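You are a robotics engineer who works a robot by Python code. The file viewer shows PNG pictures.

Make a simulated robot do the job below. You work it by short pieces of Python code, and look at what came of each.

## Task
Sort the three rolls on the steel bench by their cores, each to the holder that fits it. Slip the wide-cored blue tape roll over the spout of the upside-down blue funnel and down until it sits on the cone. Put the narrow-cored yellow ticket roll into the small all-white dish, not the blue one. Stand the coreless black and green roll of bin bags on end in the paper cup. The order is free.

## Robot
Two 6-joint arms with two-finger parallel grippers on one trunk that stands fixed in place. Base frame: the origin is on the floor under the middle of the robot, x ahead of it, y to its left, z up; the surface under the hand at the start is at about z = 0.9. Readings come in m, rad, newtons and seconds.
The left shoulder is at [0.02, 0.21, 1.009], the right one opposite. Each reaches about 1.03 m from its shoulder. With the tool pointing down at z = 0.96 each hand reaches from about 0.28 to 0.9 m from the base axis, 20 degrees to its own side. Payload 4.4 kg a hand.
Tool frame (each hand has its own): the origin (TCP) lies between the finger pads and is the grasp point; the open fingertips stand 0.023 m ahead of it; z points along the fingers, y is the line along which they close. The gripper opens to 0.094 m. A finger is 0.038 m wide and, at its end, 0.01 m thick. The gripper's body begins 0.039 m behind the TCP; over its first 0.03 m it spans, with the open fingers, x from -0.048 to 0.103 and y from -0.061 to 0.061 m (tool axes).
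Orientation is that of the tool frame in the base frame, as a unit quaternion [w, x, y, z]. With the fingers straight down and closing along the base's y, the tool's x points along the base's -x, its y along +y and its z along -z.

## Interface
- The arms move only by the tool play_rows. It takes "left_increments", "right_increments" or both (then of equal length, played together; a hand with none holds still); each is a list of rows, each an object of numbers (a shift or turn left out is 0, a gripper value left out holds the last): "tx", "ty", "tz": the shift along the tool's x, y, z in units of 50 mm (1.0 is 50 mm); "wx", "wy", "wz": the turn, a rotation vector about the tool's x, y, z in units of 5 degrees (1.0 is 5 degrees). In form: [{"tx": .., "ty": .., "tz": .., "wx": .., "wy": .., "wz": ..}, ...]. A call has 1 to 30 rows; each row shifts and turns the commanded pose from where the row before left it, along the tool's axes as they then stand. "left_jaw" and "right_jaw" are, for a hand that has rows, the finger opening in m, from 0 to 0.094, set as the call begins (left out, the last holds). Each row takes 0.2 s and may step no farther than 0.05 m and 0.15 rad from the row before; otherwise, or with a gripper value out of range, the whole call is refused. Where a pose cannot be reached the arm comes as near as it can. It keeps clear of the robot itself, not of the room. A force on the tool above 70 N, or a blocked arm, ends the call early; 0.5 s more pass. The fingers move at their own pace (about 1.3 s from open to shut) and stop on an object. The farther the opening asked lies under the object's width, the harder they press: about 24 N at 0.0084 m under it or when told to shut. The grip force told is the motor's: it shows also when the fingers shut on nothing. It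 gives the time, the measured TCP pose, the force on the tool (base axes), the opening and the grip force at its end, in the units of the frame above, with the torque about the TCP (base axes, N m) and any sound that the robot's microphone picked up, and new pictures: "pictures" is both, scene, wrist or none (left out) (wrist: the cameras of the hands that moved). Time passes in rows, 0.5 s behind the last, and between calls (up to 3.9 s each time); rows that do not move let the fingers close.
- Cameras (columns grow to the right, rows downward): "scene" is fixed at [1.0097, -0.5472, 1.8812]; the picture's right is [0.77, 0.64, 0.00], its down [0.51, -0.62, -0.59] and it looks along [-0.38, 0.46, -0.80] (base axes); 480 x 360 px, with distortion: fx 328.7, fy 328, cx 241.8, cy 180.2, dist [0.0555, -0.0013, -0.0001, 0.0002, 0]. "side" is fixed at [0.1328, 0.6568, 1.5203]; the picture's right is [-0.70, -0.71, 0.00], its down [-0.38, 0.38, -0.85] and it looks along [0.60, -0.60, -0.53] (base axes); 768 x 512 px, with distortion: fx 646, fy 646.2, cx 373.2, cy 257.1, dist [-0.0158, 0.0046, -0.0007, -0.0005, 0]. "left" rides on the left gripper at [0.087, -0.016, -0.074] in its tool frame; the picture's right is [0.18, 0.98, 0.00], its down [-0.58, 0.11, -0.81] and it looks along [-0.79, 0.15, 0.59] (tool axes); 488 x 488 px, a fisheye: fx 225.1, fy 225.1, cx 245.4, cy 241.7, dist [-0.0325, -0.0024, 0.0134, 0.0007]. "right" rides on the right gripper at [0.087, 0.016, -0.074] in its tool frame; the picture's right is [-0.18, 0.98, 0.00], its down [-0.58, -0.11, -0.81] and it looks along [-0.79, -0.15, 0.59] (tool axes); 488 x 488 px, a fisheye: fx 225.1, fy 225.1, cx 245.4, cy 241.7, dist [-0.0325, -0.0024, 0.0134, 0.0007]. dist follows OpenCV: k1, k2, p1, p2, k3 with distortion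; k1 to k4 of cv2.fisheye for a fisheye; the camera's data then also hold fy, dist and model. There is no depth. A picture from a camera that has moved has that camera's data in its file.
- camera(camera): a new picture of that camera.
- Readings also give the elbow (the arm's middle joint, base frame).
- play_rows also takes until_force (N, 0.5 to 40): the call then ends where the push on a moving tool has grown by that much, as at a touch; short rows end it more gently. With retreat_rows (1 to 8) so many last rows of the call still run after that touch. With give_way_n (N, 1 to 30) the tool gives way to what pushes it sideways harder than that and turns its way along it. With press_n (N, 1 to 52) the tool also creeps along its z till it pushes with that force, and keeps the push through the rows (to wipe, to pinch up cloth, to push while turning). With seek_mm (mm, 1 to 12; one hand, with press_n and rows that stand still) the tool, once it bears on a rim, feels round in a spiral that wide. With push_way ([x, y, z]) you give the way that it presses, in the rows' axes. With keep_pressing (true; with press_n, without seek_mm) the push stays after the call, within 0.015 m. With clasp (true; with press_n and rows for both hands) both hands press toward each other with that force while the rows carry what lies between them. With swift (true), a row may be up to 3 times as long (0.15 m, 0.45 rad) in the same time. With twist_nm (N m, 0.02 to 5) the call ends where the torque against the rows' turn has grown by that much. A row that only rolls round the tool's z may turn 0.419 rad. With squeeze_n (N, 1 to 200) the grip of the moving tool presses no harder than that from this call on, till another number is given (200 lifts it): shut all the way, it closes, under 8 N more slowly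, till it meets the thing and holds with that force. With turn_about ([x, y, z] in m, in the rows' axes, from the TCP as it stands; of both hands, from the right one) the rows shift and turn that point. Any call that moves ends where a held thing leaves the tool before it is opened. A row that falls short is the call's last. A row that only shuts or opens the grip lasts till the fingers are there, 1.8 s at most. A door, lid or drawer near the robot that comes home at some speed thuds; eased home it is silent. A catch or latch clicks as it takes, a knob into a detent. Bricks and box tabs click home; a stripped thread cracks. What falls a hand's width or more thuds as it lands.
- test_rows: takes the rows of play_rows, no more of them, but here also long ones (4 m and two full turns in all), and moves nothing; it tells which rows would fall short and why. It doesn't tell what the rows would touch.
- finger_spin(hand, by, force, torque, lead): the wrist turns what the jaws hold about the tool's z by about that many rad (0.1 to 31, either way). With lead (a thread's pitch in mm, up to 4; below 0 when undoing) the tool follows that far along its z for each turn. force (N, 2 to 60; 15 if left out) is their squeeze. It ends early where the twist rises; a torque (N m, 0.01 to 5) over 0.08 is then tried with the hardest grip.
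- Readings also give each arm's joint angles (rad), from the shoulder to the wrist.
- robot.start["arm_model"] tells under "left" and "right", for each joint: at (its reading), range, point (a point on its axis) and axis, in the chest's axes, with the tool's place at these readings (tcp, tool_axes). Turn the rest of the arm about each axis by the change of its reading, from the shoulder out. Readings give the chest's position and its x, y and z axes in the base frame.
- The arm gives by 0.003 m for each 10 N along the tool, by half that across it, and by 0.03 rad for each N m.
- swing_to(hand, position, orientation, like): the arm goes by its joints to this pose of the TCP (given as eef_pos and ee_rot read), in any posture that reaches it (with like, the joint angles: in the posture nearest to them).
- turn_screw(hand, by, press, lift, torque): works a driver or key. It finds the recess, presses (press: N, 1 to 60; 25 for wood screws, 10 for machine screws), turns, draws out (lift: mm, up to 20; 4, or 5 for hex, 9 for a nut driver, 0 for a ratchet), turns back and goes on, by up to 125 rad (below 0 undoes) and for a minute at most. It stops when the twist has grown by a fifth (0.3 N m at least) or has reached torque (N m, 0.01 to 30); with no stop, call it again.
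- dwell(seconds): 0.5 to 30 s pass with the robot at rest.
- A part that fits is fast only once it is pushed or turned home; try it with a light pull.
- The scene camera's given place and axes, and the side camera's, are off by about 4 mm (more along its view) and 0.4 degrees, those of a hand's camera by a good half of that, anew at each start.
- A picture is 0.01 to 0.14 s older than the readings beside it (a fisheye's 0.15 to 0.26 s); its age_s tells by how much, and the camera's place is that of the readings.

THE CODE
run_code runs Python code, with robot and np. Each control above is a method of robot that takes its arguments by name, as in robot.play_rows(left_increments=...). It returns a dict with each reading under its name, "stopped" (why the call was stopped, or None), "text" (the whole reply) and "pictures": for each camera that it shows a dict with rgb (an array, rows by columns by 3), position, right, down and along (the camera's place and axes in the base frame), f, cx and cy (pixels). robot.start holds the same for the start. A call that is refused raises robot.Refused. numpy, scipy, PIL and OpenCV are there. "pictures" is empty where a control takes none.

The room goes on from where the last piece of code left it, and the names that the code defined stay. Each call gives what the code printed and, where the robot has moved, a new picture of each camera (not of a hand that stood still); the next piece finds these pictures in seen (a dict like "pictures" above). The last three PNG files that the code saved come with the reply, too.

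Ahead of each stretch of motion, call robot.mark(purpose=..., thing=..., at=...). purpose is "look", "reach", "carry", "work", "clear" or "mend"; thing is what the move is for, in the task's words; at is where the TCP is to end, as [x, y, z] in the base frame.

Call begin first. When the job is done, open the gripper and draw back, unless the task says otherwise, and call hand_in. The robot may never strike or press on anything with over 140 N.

Request:
begin()

```text
The code runs in /workdir/runs/start0.
t: 0.0
left_eef_pos: [0.5597, 0.3031, 1.3066]
left_ee_rot: [0.001, 0.0, 1.0, 0.0]
left_ft_force: [0.3, 0.5, 0.0]
left_torque: [-0.04, 0.03, -0.03]
left_grip_width: 0.0941
left_grip_force: 0.0
left_joint angles: [-0.262, 0.274, 0.0, 1.363, -0.337, 1.595, 0.267]
left_elbow: [0.1803, 0.3195, 1.4369]
right_eef_pos: [0.6288, -0.1967, 1.2639]
right_ee_rot: [0.0, 0.001, 1.0, 0.0]
right_ft_force: [0.0, 0.7, 0.9]
right_torque: [0.02, 0.01, -0.02]
right_grip_width: 0.0942
right_grip_force: 0.0
right_joint angles: [-0.363, 0.476, 0.0, 1.255, -0.326, 1.541, 0.394]
right_elbow: [0.253, -0.2616, 1.4109]
chest position: [-0.0001, 0.0001, 1.0093]
chest axes: [[1.0, 0.0, 0.0], [0.0, 1.0, 0.0], [0.0, 0.0, 1.0]]
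at 0 s; pictures: scene, right, left, side
```

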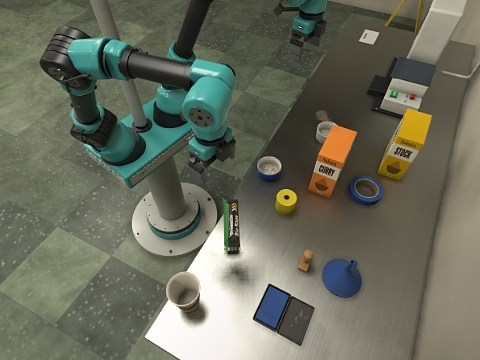

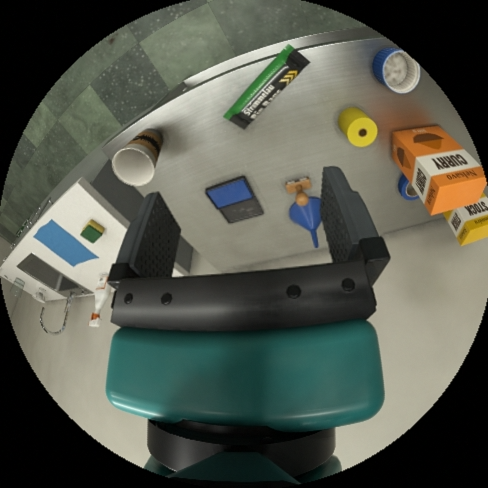

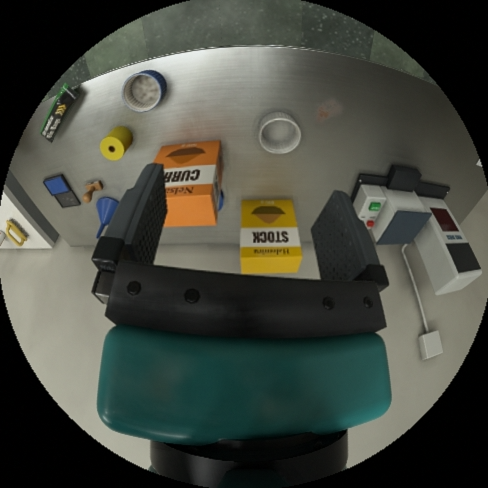

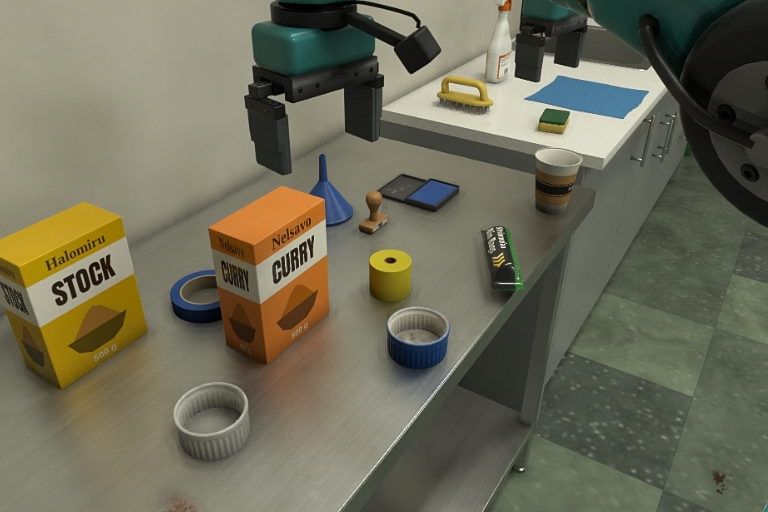

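```python
import numpy as np, cv2
from PIL import Image
S=robot.start
print(S.keys())
for k,p in S['pictures'].items():
    print(k,{a:(b if a!='rgb' else b.shape) for a,b in p.items()})
print(S['arm_model'])
print(S['text'])
def crop(p,x0,y0,x1,y1,s,name,grid=20):
    im=p['rgb'] if isinstance(p,dict) else p
    c=cv2.resize(np.ascontiguousarray(im[y0:y1,x0:x1]),None,fx=s,fy=s,interpolation=cv2.INTER_CUBIC)
    if grid:
        for x in range((x0//grid+1)*grid,x1,grid):
            X=int((x-x0+0.5)*s); cv2.line(c,(X,0),(X,8),(255,0,255),1); cv2.putText(c,str(x),(X-12,20),0,0.4,(255,0,255),1)
        for y in range((y0//grid+1)*grid,y1,grid):
            Y=int((y-y0+0.5)*s); cv2.line(c,(0,Y),(8,Y),(255,0,255),1); cv2.putText(c,str(y),(10,Y+4),0,0.4,(255,0,255),1)
    Image.fromarray(c).save(name)
    return c
P0=S['pictures']
crop(P0['scene'],140,90,450,360,4,'a.png')
crop(P0['side'],140,120,620,480,2.6,'b.png')
crop(P0['right'],90,20,488,270,3.2,'c.png')
```

```text
dict_keys(['stopped', 'text', 't', 'left_eef_pos', 'left_ee_rot', 'left_ft_force', 'left_torque', 'left_grip_width', 'left_grip_force', 'left_joint angles', 'left_elbow', 'right_eef_pos', 'right_ee_rot', 'right_ft_force', 'right_torque', 'right_grip_width', 'right_grip_force', 'right_joint angles', 'right_elbow', 'chest position', 'chest axes', 'pictures', 'arm_model'])
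scene {'position': array([ 1.0097, -0.5472,  1.8812]), 'right': array([0.7682, 0.6402, 0.    ]), 'down': array([ 0.5147, -0.6176, -0.5946]), 'along': array([-0.3807,  0.4568, -0.804 ]), 'f': 328.7, 'cx': 241.8, 'cy': 180.2, 'fy': 328.0, 'dist': array([ 0.0555, -0.0013, -0.0001,  0.0002,  0.    ]), 'model': 'radial', 'age_s': 0.024, 'rgb': (360, 480, 3)}
right {'position': array([ 0.5426, -0.1778,  1.3361]), 'right': array([1.857e-01, 9.826e-01, 1.000e-04]), 'down': array([ 0.5823, -0.1101,  0.8055]), 'along': array([ 0.7915, -0.1496, -0.5926]), 'f': 225.1, 'cx': 245.4, 'cy': 241.7, 'fy': 225.1, 'dist': array([-0.0325, -0.0024,  0.0134,  0.0007]), 'model': 'fisheye', 'age_s': 0.254, 'rgb': (488, 488, 3)}
left {'position': array([0.473 , 0.2865, 1.383 ]), 'right': array([-0.1847,  0.9828, -0.0022]), 'down': array([0.5798, 0.1108, 0.8072]), 'along': array([ 0.7936,  0.1477, -0.5903]), 'f': 225.1, 'cx': 245.4, 'cy': 241.7, 'fy': 225.1, 'dist': array([-0.0325, -0.0024,  0.0134,  0.0007]), 'model': 'fisheye', 'age_s': 0.183, 'rgb': (488, 488, 3)}
side {'position': array([0.1328, 0.6568, 1.5203]), 'right': array([-0.7047, -0.7095,  0.    ]), 'down': array([-0.379 ,  0.3764, -0.8454]), 'along': array([ 0.5998, -0.5957, -0.5342]), 'f': 646.0, 'cx': 373.2, 'cy': 257.1, 'fy': 646.2, 'dist': array([-0.0158,  0.0046, -0.0007, -0.0005,  0.    ]), 'model': 'radial', 'age_s': 0.015, 'rgb': (512, 768, 3)}
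{'left': {'at': [-0.2611, 0.27367, 0.0, 1.36275, -0.33755, 1.59593, 0.26773], 'range': [[-2.25147, 2.25147], [-1.46608, 2.05949], [0.0, 0.0], [0.03491, 2.56563], [-2.86234, 2.86234], [-2.00713, 2.00713], [-3.00197, 3.00197]], 'point': [[0.02, 0.1484, -0.1677], [0.02, 0.2096, 0.0], [0.0566, 0.2467, 0.1302], [0.1803, 0.32, 0.4272], [0.2971, 0.302, 0.469], [0.5586, 0.3035, 0.4757], [0.5587, 0.3034, 0.4057]], 'axis': [[0.0, 0.3429, 0.9394], [0.2582, 0.9075, -0.3313], [0.0, 0.0, 0.0], [0.2582, 0.9075, -0.3313], [-0.964, 0.2645, -0.0267], [0.2646, 0.9644, -0.0003], [-0.0015, 0.0007, 1.0]], 'slides': [False, False, False, False, False, False, False], 'tcp': [0.5589, 0.3033, 0.2987], 'tool_axes': [[-1.0, 0.0, -0.0015], [0.0, 1.0, -0.0007], [0.0015, -0.0007, -1.0]]}, 'right': {'at': [-0.36373, 0.4763, 0.0, 1.25507, -0.32638, 1.54113, 0.39497], 'range': [[-2.25147, 2.25147], [-1.46608, 2.05949], [0.0, 0.0], [0.03491, 2.56563], [-2.86234, 2.86234], [-2.00713, 2.00713], [-3.00197, 3.00197]], 'point': [[0.02, -0.1484, -0.1677], [0.02, -0.2096, 0.0], [0.0801, -0.2309, 0.125], [0.2544, -0.2619, 0.4033], [0.3699, -0.228, 0.4386], [0.6294, -0.1963, 0.4312], [0.6294, -0.1963, 0.3611]], 'axis': [[0.0, 0.3429, -0.9394], [-0.3557, 0.8779, 0.3205], [0.0, 0.0, 0.0], [-0.3557, 0.8779, 0.3205], [0.9226, 0.3846, -0.0296], [-0.3848, 0.923, 0.0001], [0.0, 0.0001, -1.0]], 'slides': [False, False, False, False, False, False, False], 'tcp': [0.6294, -0.1963, 0.2541], 'tool_axes': [[-1.0, -0.0001, 0.0], [-0.0001, 1.0, 0.0], [0.0, 0.0001, -1.0]]}}
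t: 0.0
left_eef_pos: [0.5597, 0.3031, 1.3066]
left_ee_rot: [0.001, 0.0, 1.0, 0.0]
left_ft_force: [0.3, 0.5, 0.0]
left_torque: [-0.04, 0.03, -0.03]
left_grip_width: 0.0941
left_grip_force: 0.0
left_joint angles: [-0.262, 0.274, 0.0, 1.363, -0.337, 1.595, 0.267]
left_elbow: [0.1803, 0.3195, 1.4369]
right_eef_pos: [0.6288, -0.1967, 1.2639]
right_ee_rot: [0.0, 0.001, 1.0, 0.0]
right_ft_force: [0.0, 0.7, 0.9]
right_torque: [0.02, 0.01, -0.02]
right_grip_width: 0.0942
right_grip_force: 0.0
right_joint angles: [-0.363, 0.476, 0.0, 1.255, -0.326, 1.541, 0.394]
right_elbow: [0.253, -0.2616, 1.4109]
chest position: [-0.0001, 0.0001, 1.0093]
chest axes: [[1.0, 0.0, 0.0], [0.0, 1.0, 0.0], [0.0, 0.0, 1.0]]
at 0 s; pictures: a.png, b.png, c.png
```

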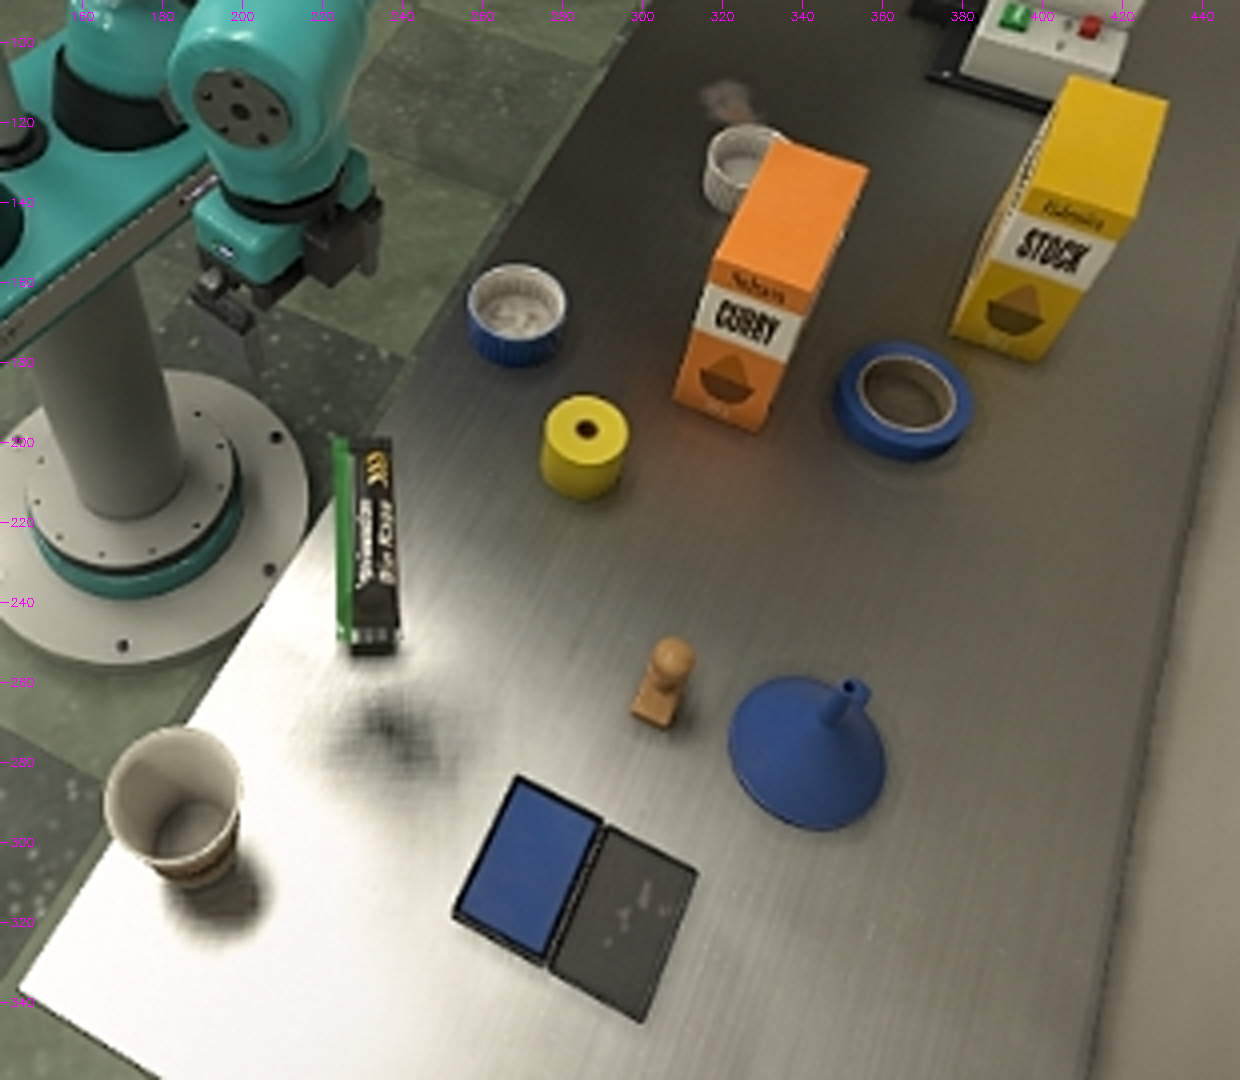

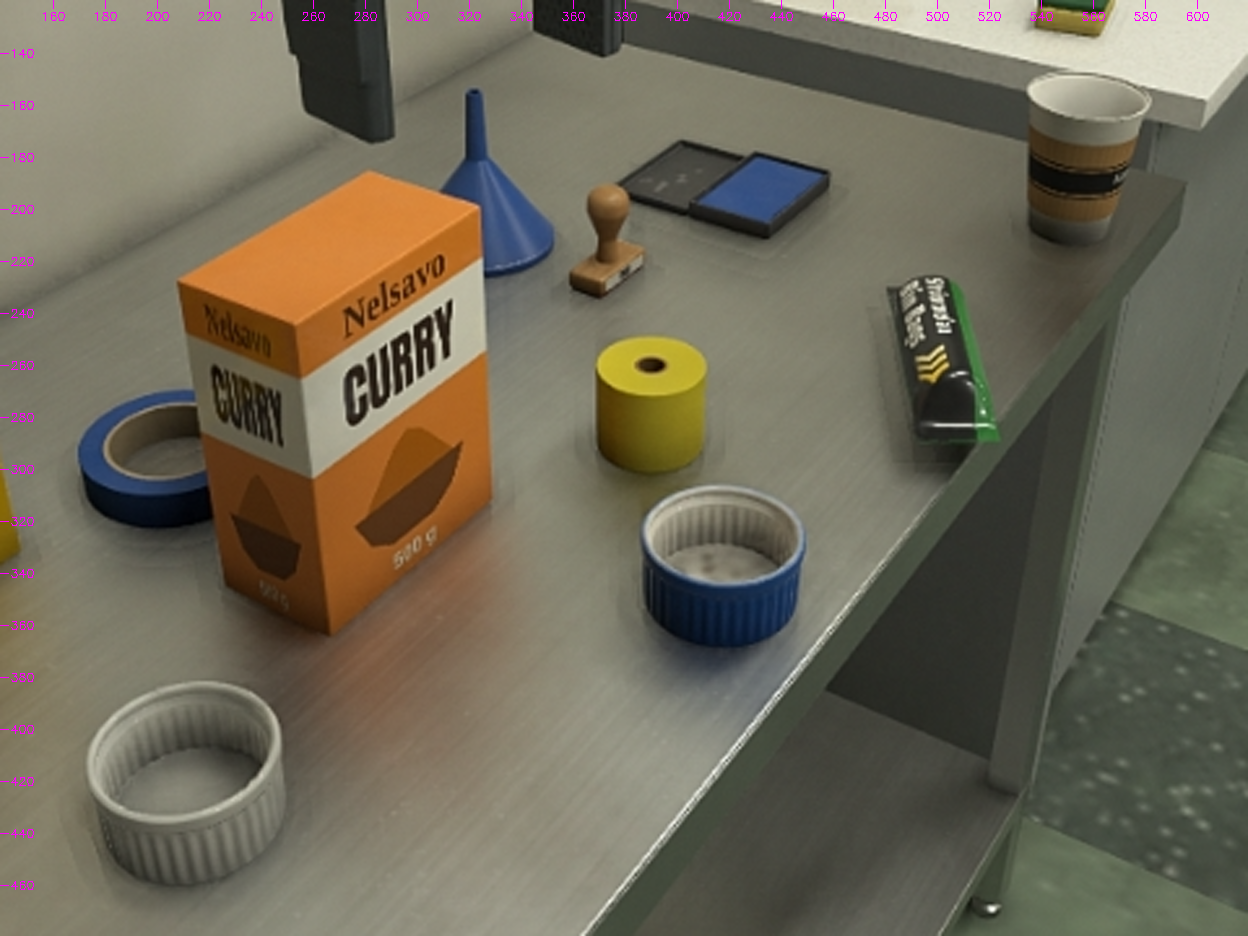

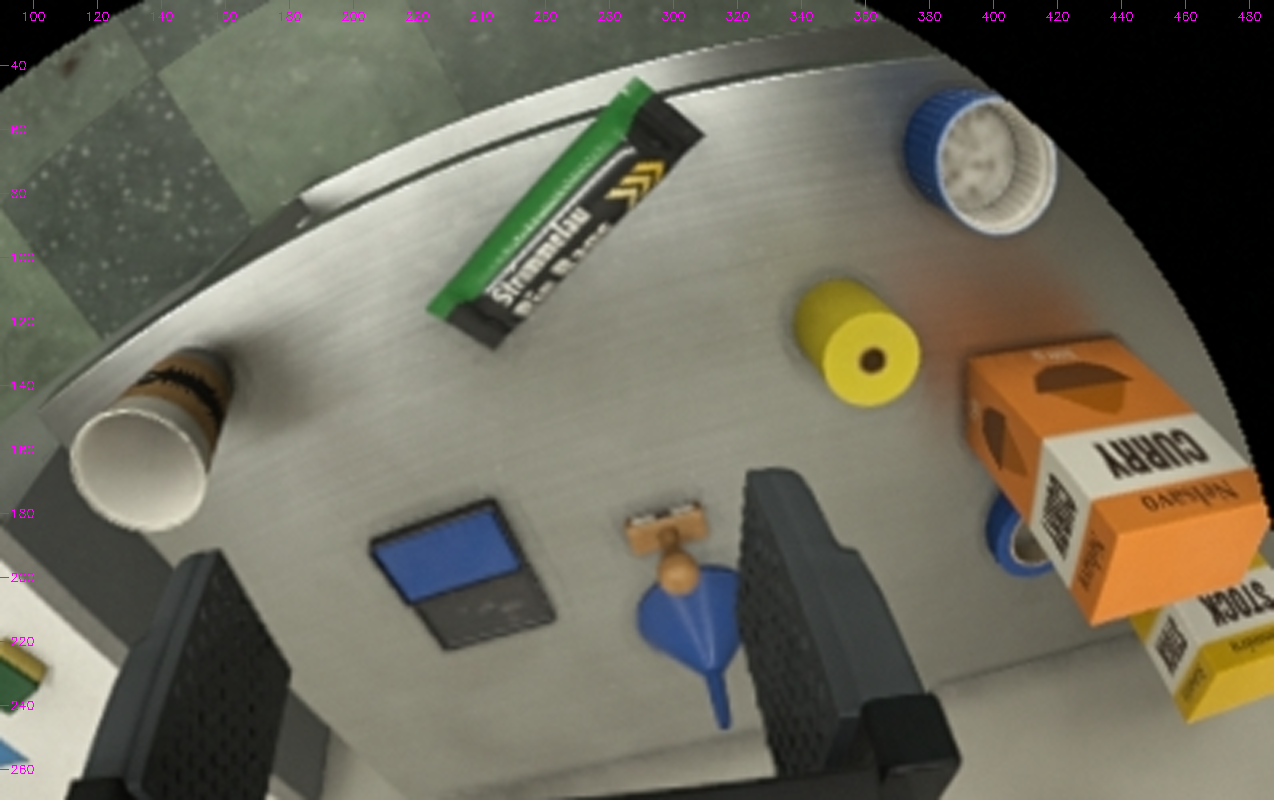

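```python
from scipy.spatial.transform import Rotation as Rot
from scipy.optimize import least_squares
def K(p): return np.array([[p['f'],0,p['cx']],[0,p['fy'],p['cy']],[0,0,1.]])
def Rc(p):
    M=np.array([p['right'],p['down'],p['along']]); U,_,V=np.linalg.svd(M); return U@V
def ray(p,uv):
    uv=np.array(uv,float).reshape(-1,1,2)
    if p['model']=='fisheye':
        x=(uv[:,0,0]-p['cx'])/p['f']; y=(uv[:,0,1]-p['cy'])/p['fy']; td=np.hypot(x,y); t=td.copy(); k=p['dist']
        for i in range(30):
            f=t*(1+k[0]*t**2+k[1]*t**4+k[2]*t**6+k[3]*t**8)-td
            t-=f/(1+3*k[0]*t**2+5*k[1]*t**4+7*k[2]*t**6+9*k[3]*t**8)
        d=np.c_[np.sin(t)*x/np.maximum(td,1e-9),np.sin(t)*y/np.maximum(td,1e-9),np.cos(t)]
    else:
        n=cv2.undistortPoints(uv,K(p),np.array(p['dist'])).reshape(-1,2); d=np.c_[n,np.ones(len(n))]
    d=d@Rc(p); d/=np.linalg.norm(d,axis=1)[:,None]
    return d.squeeze()
def proj(p,X):
    X=np.array(X,float).reshape(-1,3); c=(X-p['position'])@Rc(p).T
    if p['model']=='fisheye':
        r=np.hypot(c[:,0],c[:,1]); t=np.arctan2(r,c[:,2]); k=p['dist']
        td=t*(1+k[0]*t**2+k[1]*t**4+k[2]*t**6+k[3]*t**8)
        return np.c_[p['cx']+p['f']*td*c[:,0]/np.maximum(r,1e-9),p['cy']+p['fy']*td*c[:,1]/np.maximum(r,1e-9)].squeeze()
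    return cv2.projectPoints(c,np.zeros(3),np.zeros(3),K(p),np.array(p['dist']))[0].reshape(-1,2).squeeze()
def onz(p,uv,z):
    d=np.atleast_2d(ray(p,uv)); return (p['position']+d*((z-p['position'][2])/d[:,2])[:,None]).squeeze()
def tri(*obs):
    A=np.zeros((3,3)); b=np.zeros(3)
    for p,uv in obs:
        d=ray(p,uv); M=np.eye(3)-np.outer(d,d); A+=M; b+=M@p['position']
    X=np.linalg.solve(A,b)
    return X.round(4),[np.round(proj(p,X)-uv,1) for p,uv in obs]
def tile(items,name,cols=2,size=620):
    out=[]
    for p,(u,v),r in items:
        x0=max(0,int(u-r));y0=max(0,int(v-r)); im=p['rgb'] if isinstance(p,dict) else p
        x0=min(x0,im.shape[1]-2*r); y0=min(y0,im.shape[0]-2*r)
        c=crop(im,x0,y0,x0+2*r,y0+2*r,size/(2*r),'/tmp/t.jpg',grid=10 if r<=60 else 20)
        out.append(cv2.resize(c,(size,size)))
    while len(out)%cols: out.append(np.zeros_like(out[0]))
    Image.fromarray(np.vstack([np.hstack(out[i:i+cols]) for i in range(0,len(out),cols)])).save(name)
sc,sd,cr,cl=P0['scene'],P0['side'],P0['right'],P0['left']
tile([(sc,(232,226),35),(sd,(502,260),45),(cr,(268,86),55),(cl,(62,112),40)],'a.png')
tile([(sc,(286,201),20),(sd,(390,276),35),(cr,(357,127),28),(cl,(115,143),25)],'b.png')
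tile([(sc,(366,190),25),(sd,(205,296),45),(sc,(342,277),28),(sd,(325,190),45)],'c.png')
```

```text
at 0 s; pictures: a.png, b.png, c.png
```

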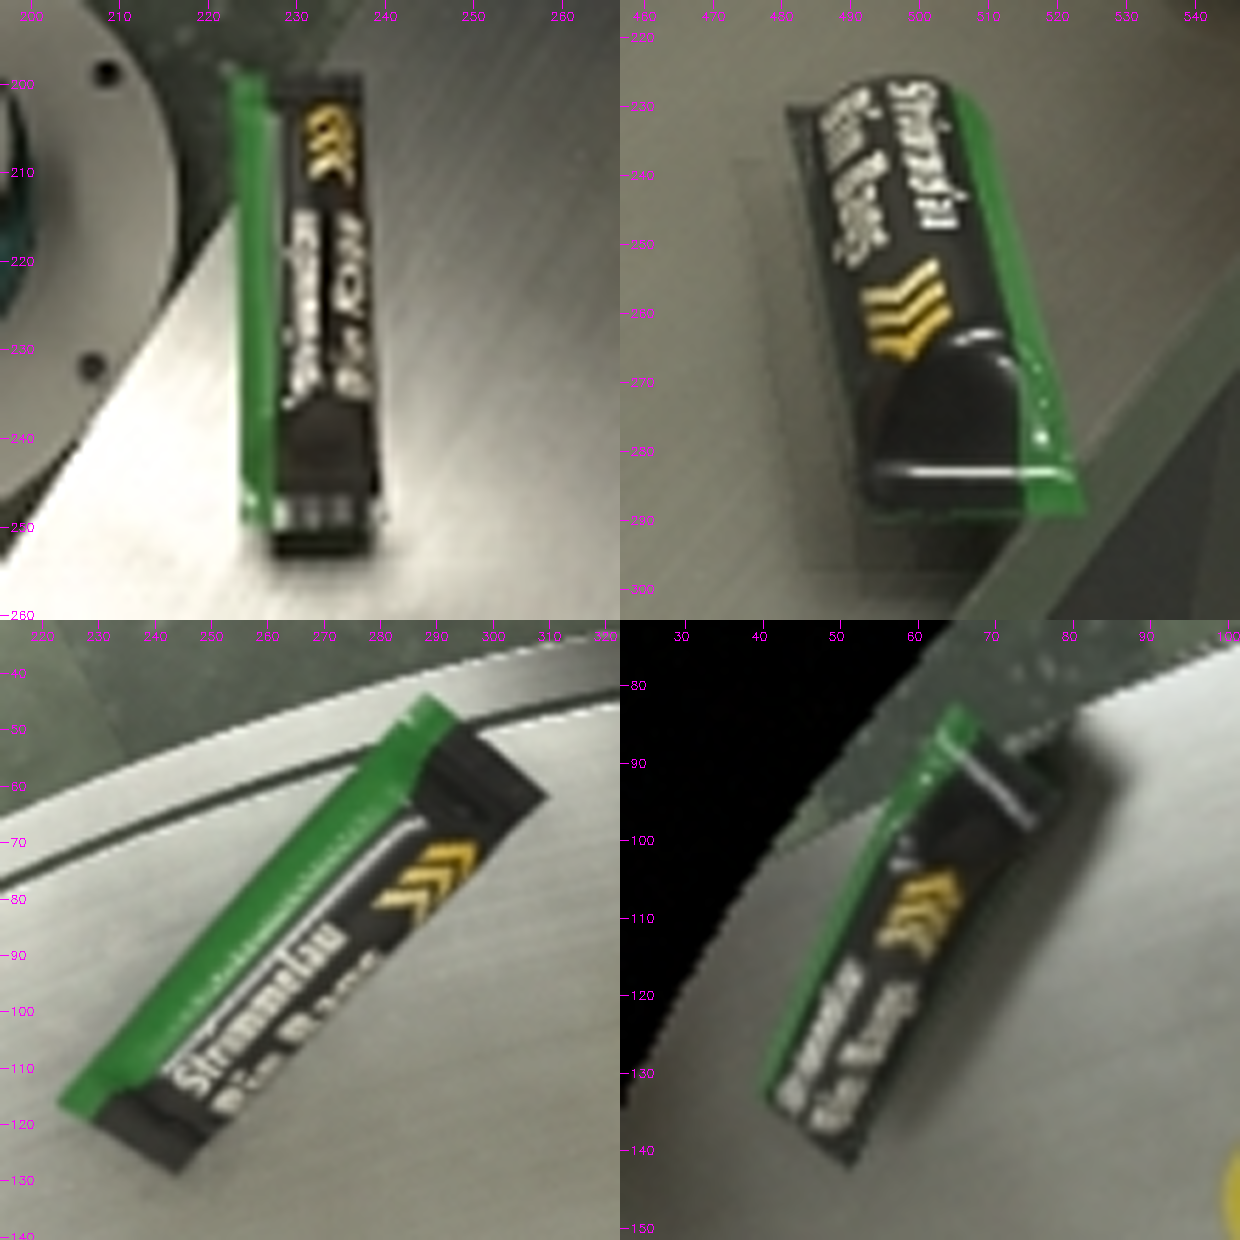

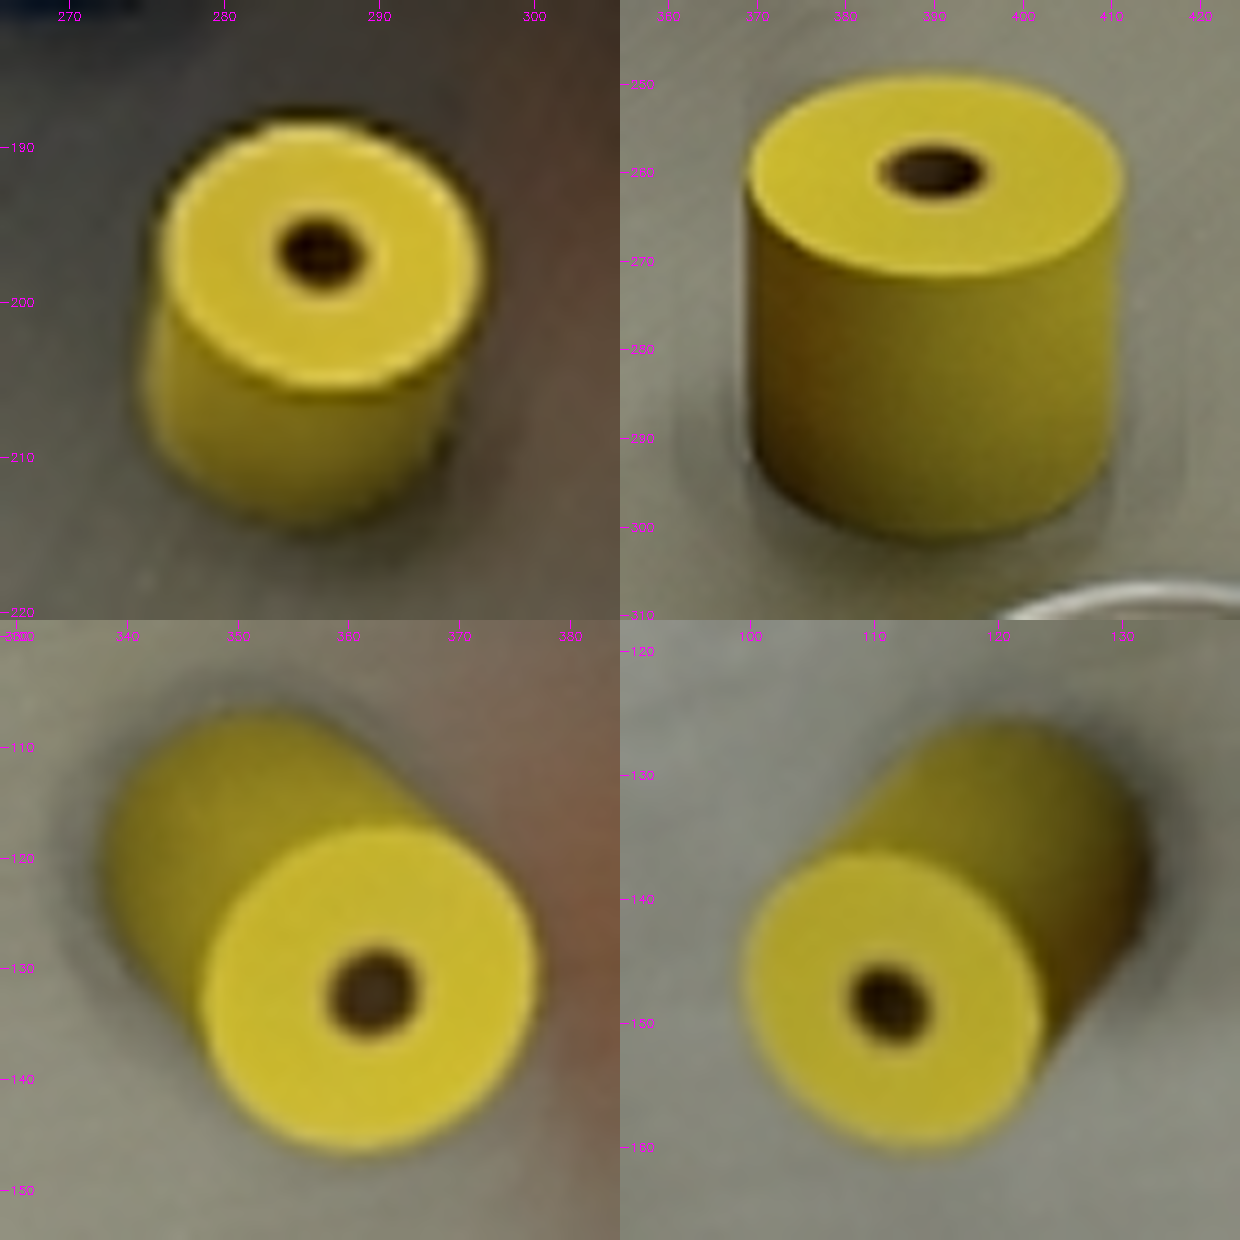

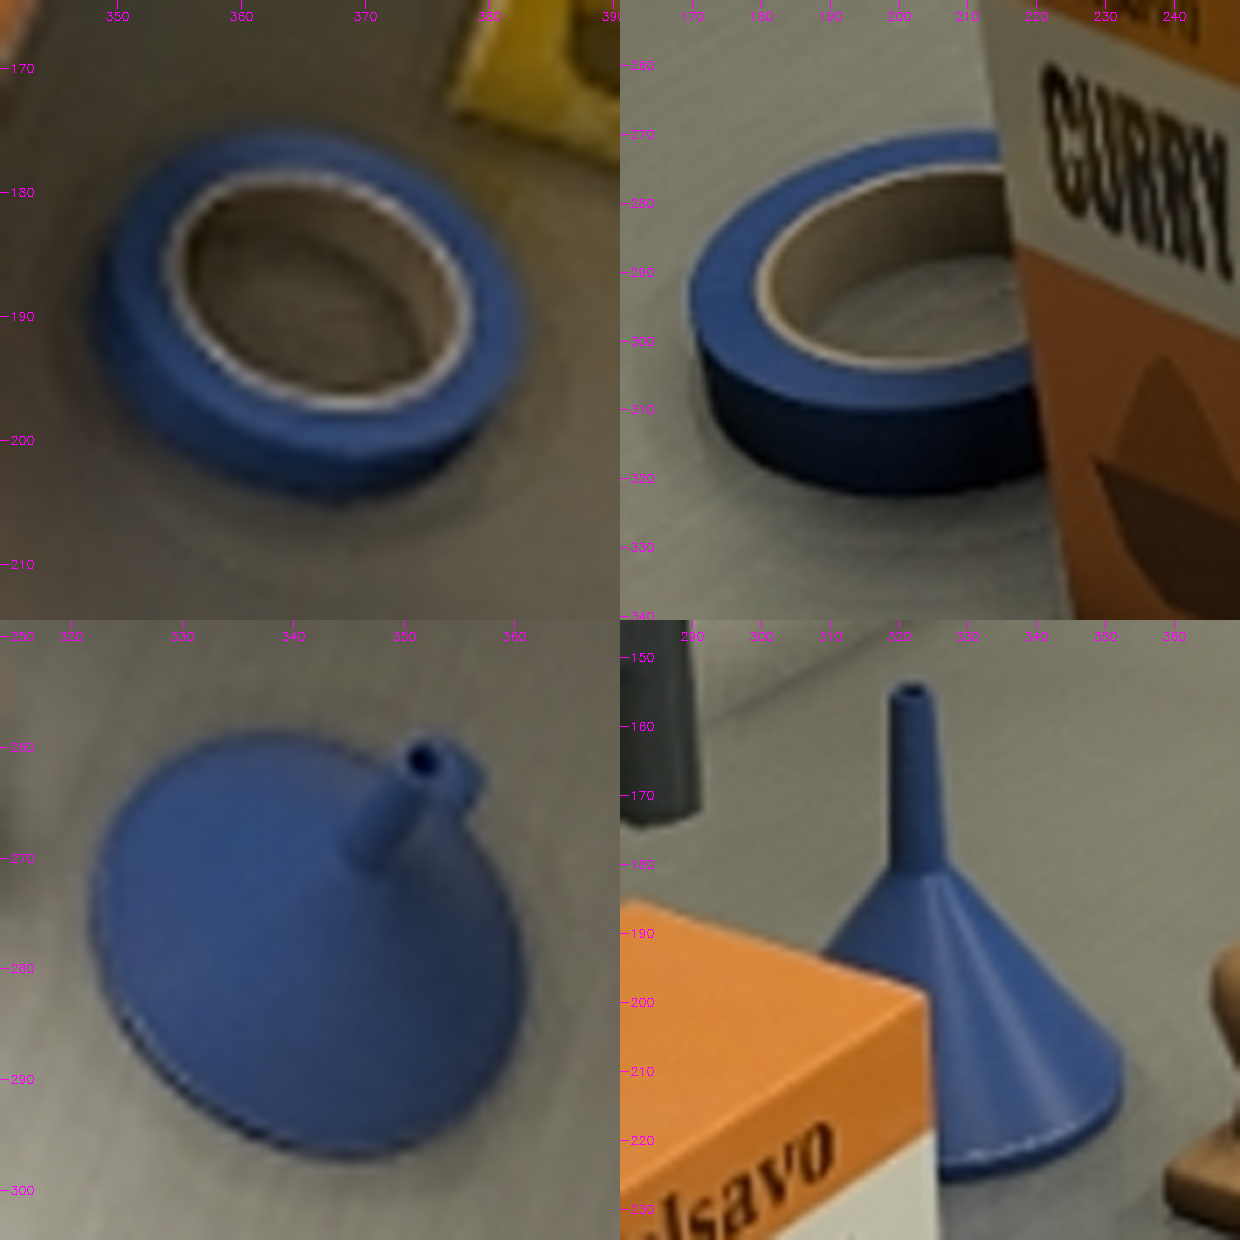

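```python
print('ticket hole',tri((sc,(286.2,196.9)),(sd,(389.9,259.9)),(cr,(362.2,132.3)),(cl,(111.3,148.5))))
print('funnel tip',tri((sc,(351.7,261.3)),(sd,(321.9,154.8))))
print('bag c1',tri((sc,(222.7,199)),(sd,(524,289)),(cr,(288,43.5)),(cl,(65,82.5))))
print('bag c2',tri((sc,(237.5,199)),(sd,(492,290)),(cr,(310,62))))
print('bag c3',tri((sc,(240,249.5)),(sd,(480.5,230)),(cr,(243.5,129)),(cl,(51.5,142.5))))
print('bag c4',tri((sc,(224,250.3)),(cr,(222.5,116))))
tile([(sc,(333,160),45),(sd,(270,275),95),(cr,(436,170),52),(cl,(188,185),50)],'a.png')
tile([(sc,(404,145),45),(sd,(85,295),100),(cl,(270,235),45),(cr,(460,220),28)],'b.png')
tile([(sc,(184,292),28),(sd,(556,180),40),(cr,(137,158),35),(sc,(326,130),18),(sd,(212,420),50),(cl,(280,133),28)],'c.png',cols=3,size=480)
```

```text
ticket hole (array([0.7366, 0.0164, 0.9604]), [array([0.7, 0.8]), array([ 1.2, -0.7]), array([ 1.4, -0.5]), array([-0.2, -0.4])])
funnel tip (array([ 1.0109, -0.0805,  1.0277]), [array([ 0.8, -0.1]), array([1. , 0.4])])
bag c1 (array([ 0.5636, -0.1107,  0.9275]), [array([0.8, 0.8]), array([-0.2, -1.3]), array([ 0.4, -1.7]), array([-0.2, -0.6])])
bag c2 (array([ 0.6005, -0.0763,  0.9241]), [array([0.6, 0.7]), array([-0.1, -1.2]), array([ 0.3, -1.9])])
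bag c3 (array([ 0.7276, -0.2151,  0.9259]), [array([0.5, 0.4]), array([ 0.6, -0.6]), array([ 0.7, -0.1]), array([-0.2, -0.5])])
bag c4 (array([ 0.69  , -0.2495,  0.9283]), [array([ 0.1, -0. ]), array([-0.2, -0.1])])
at 0 s; pictures: a.png, b.png, c.png
```

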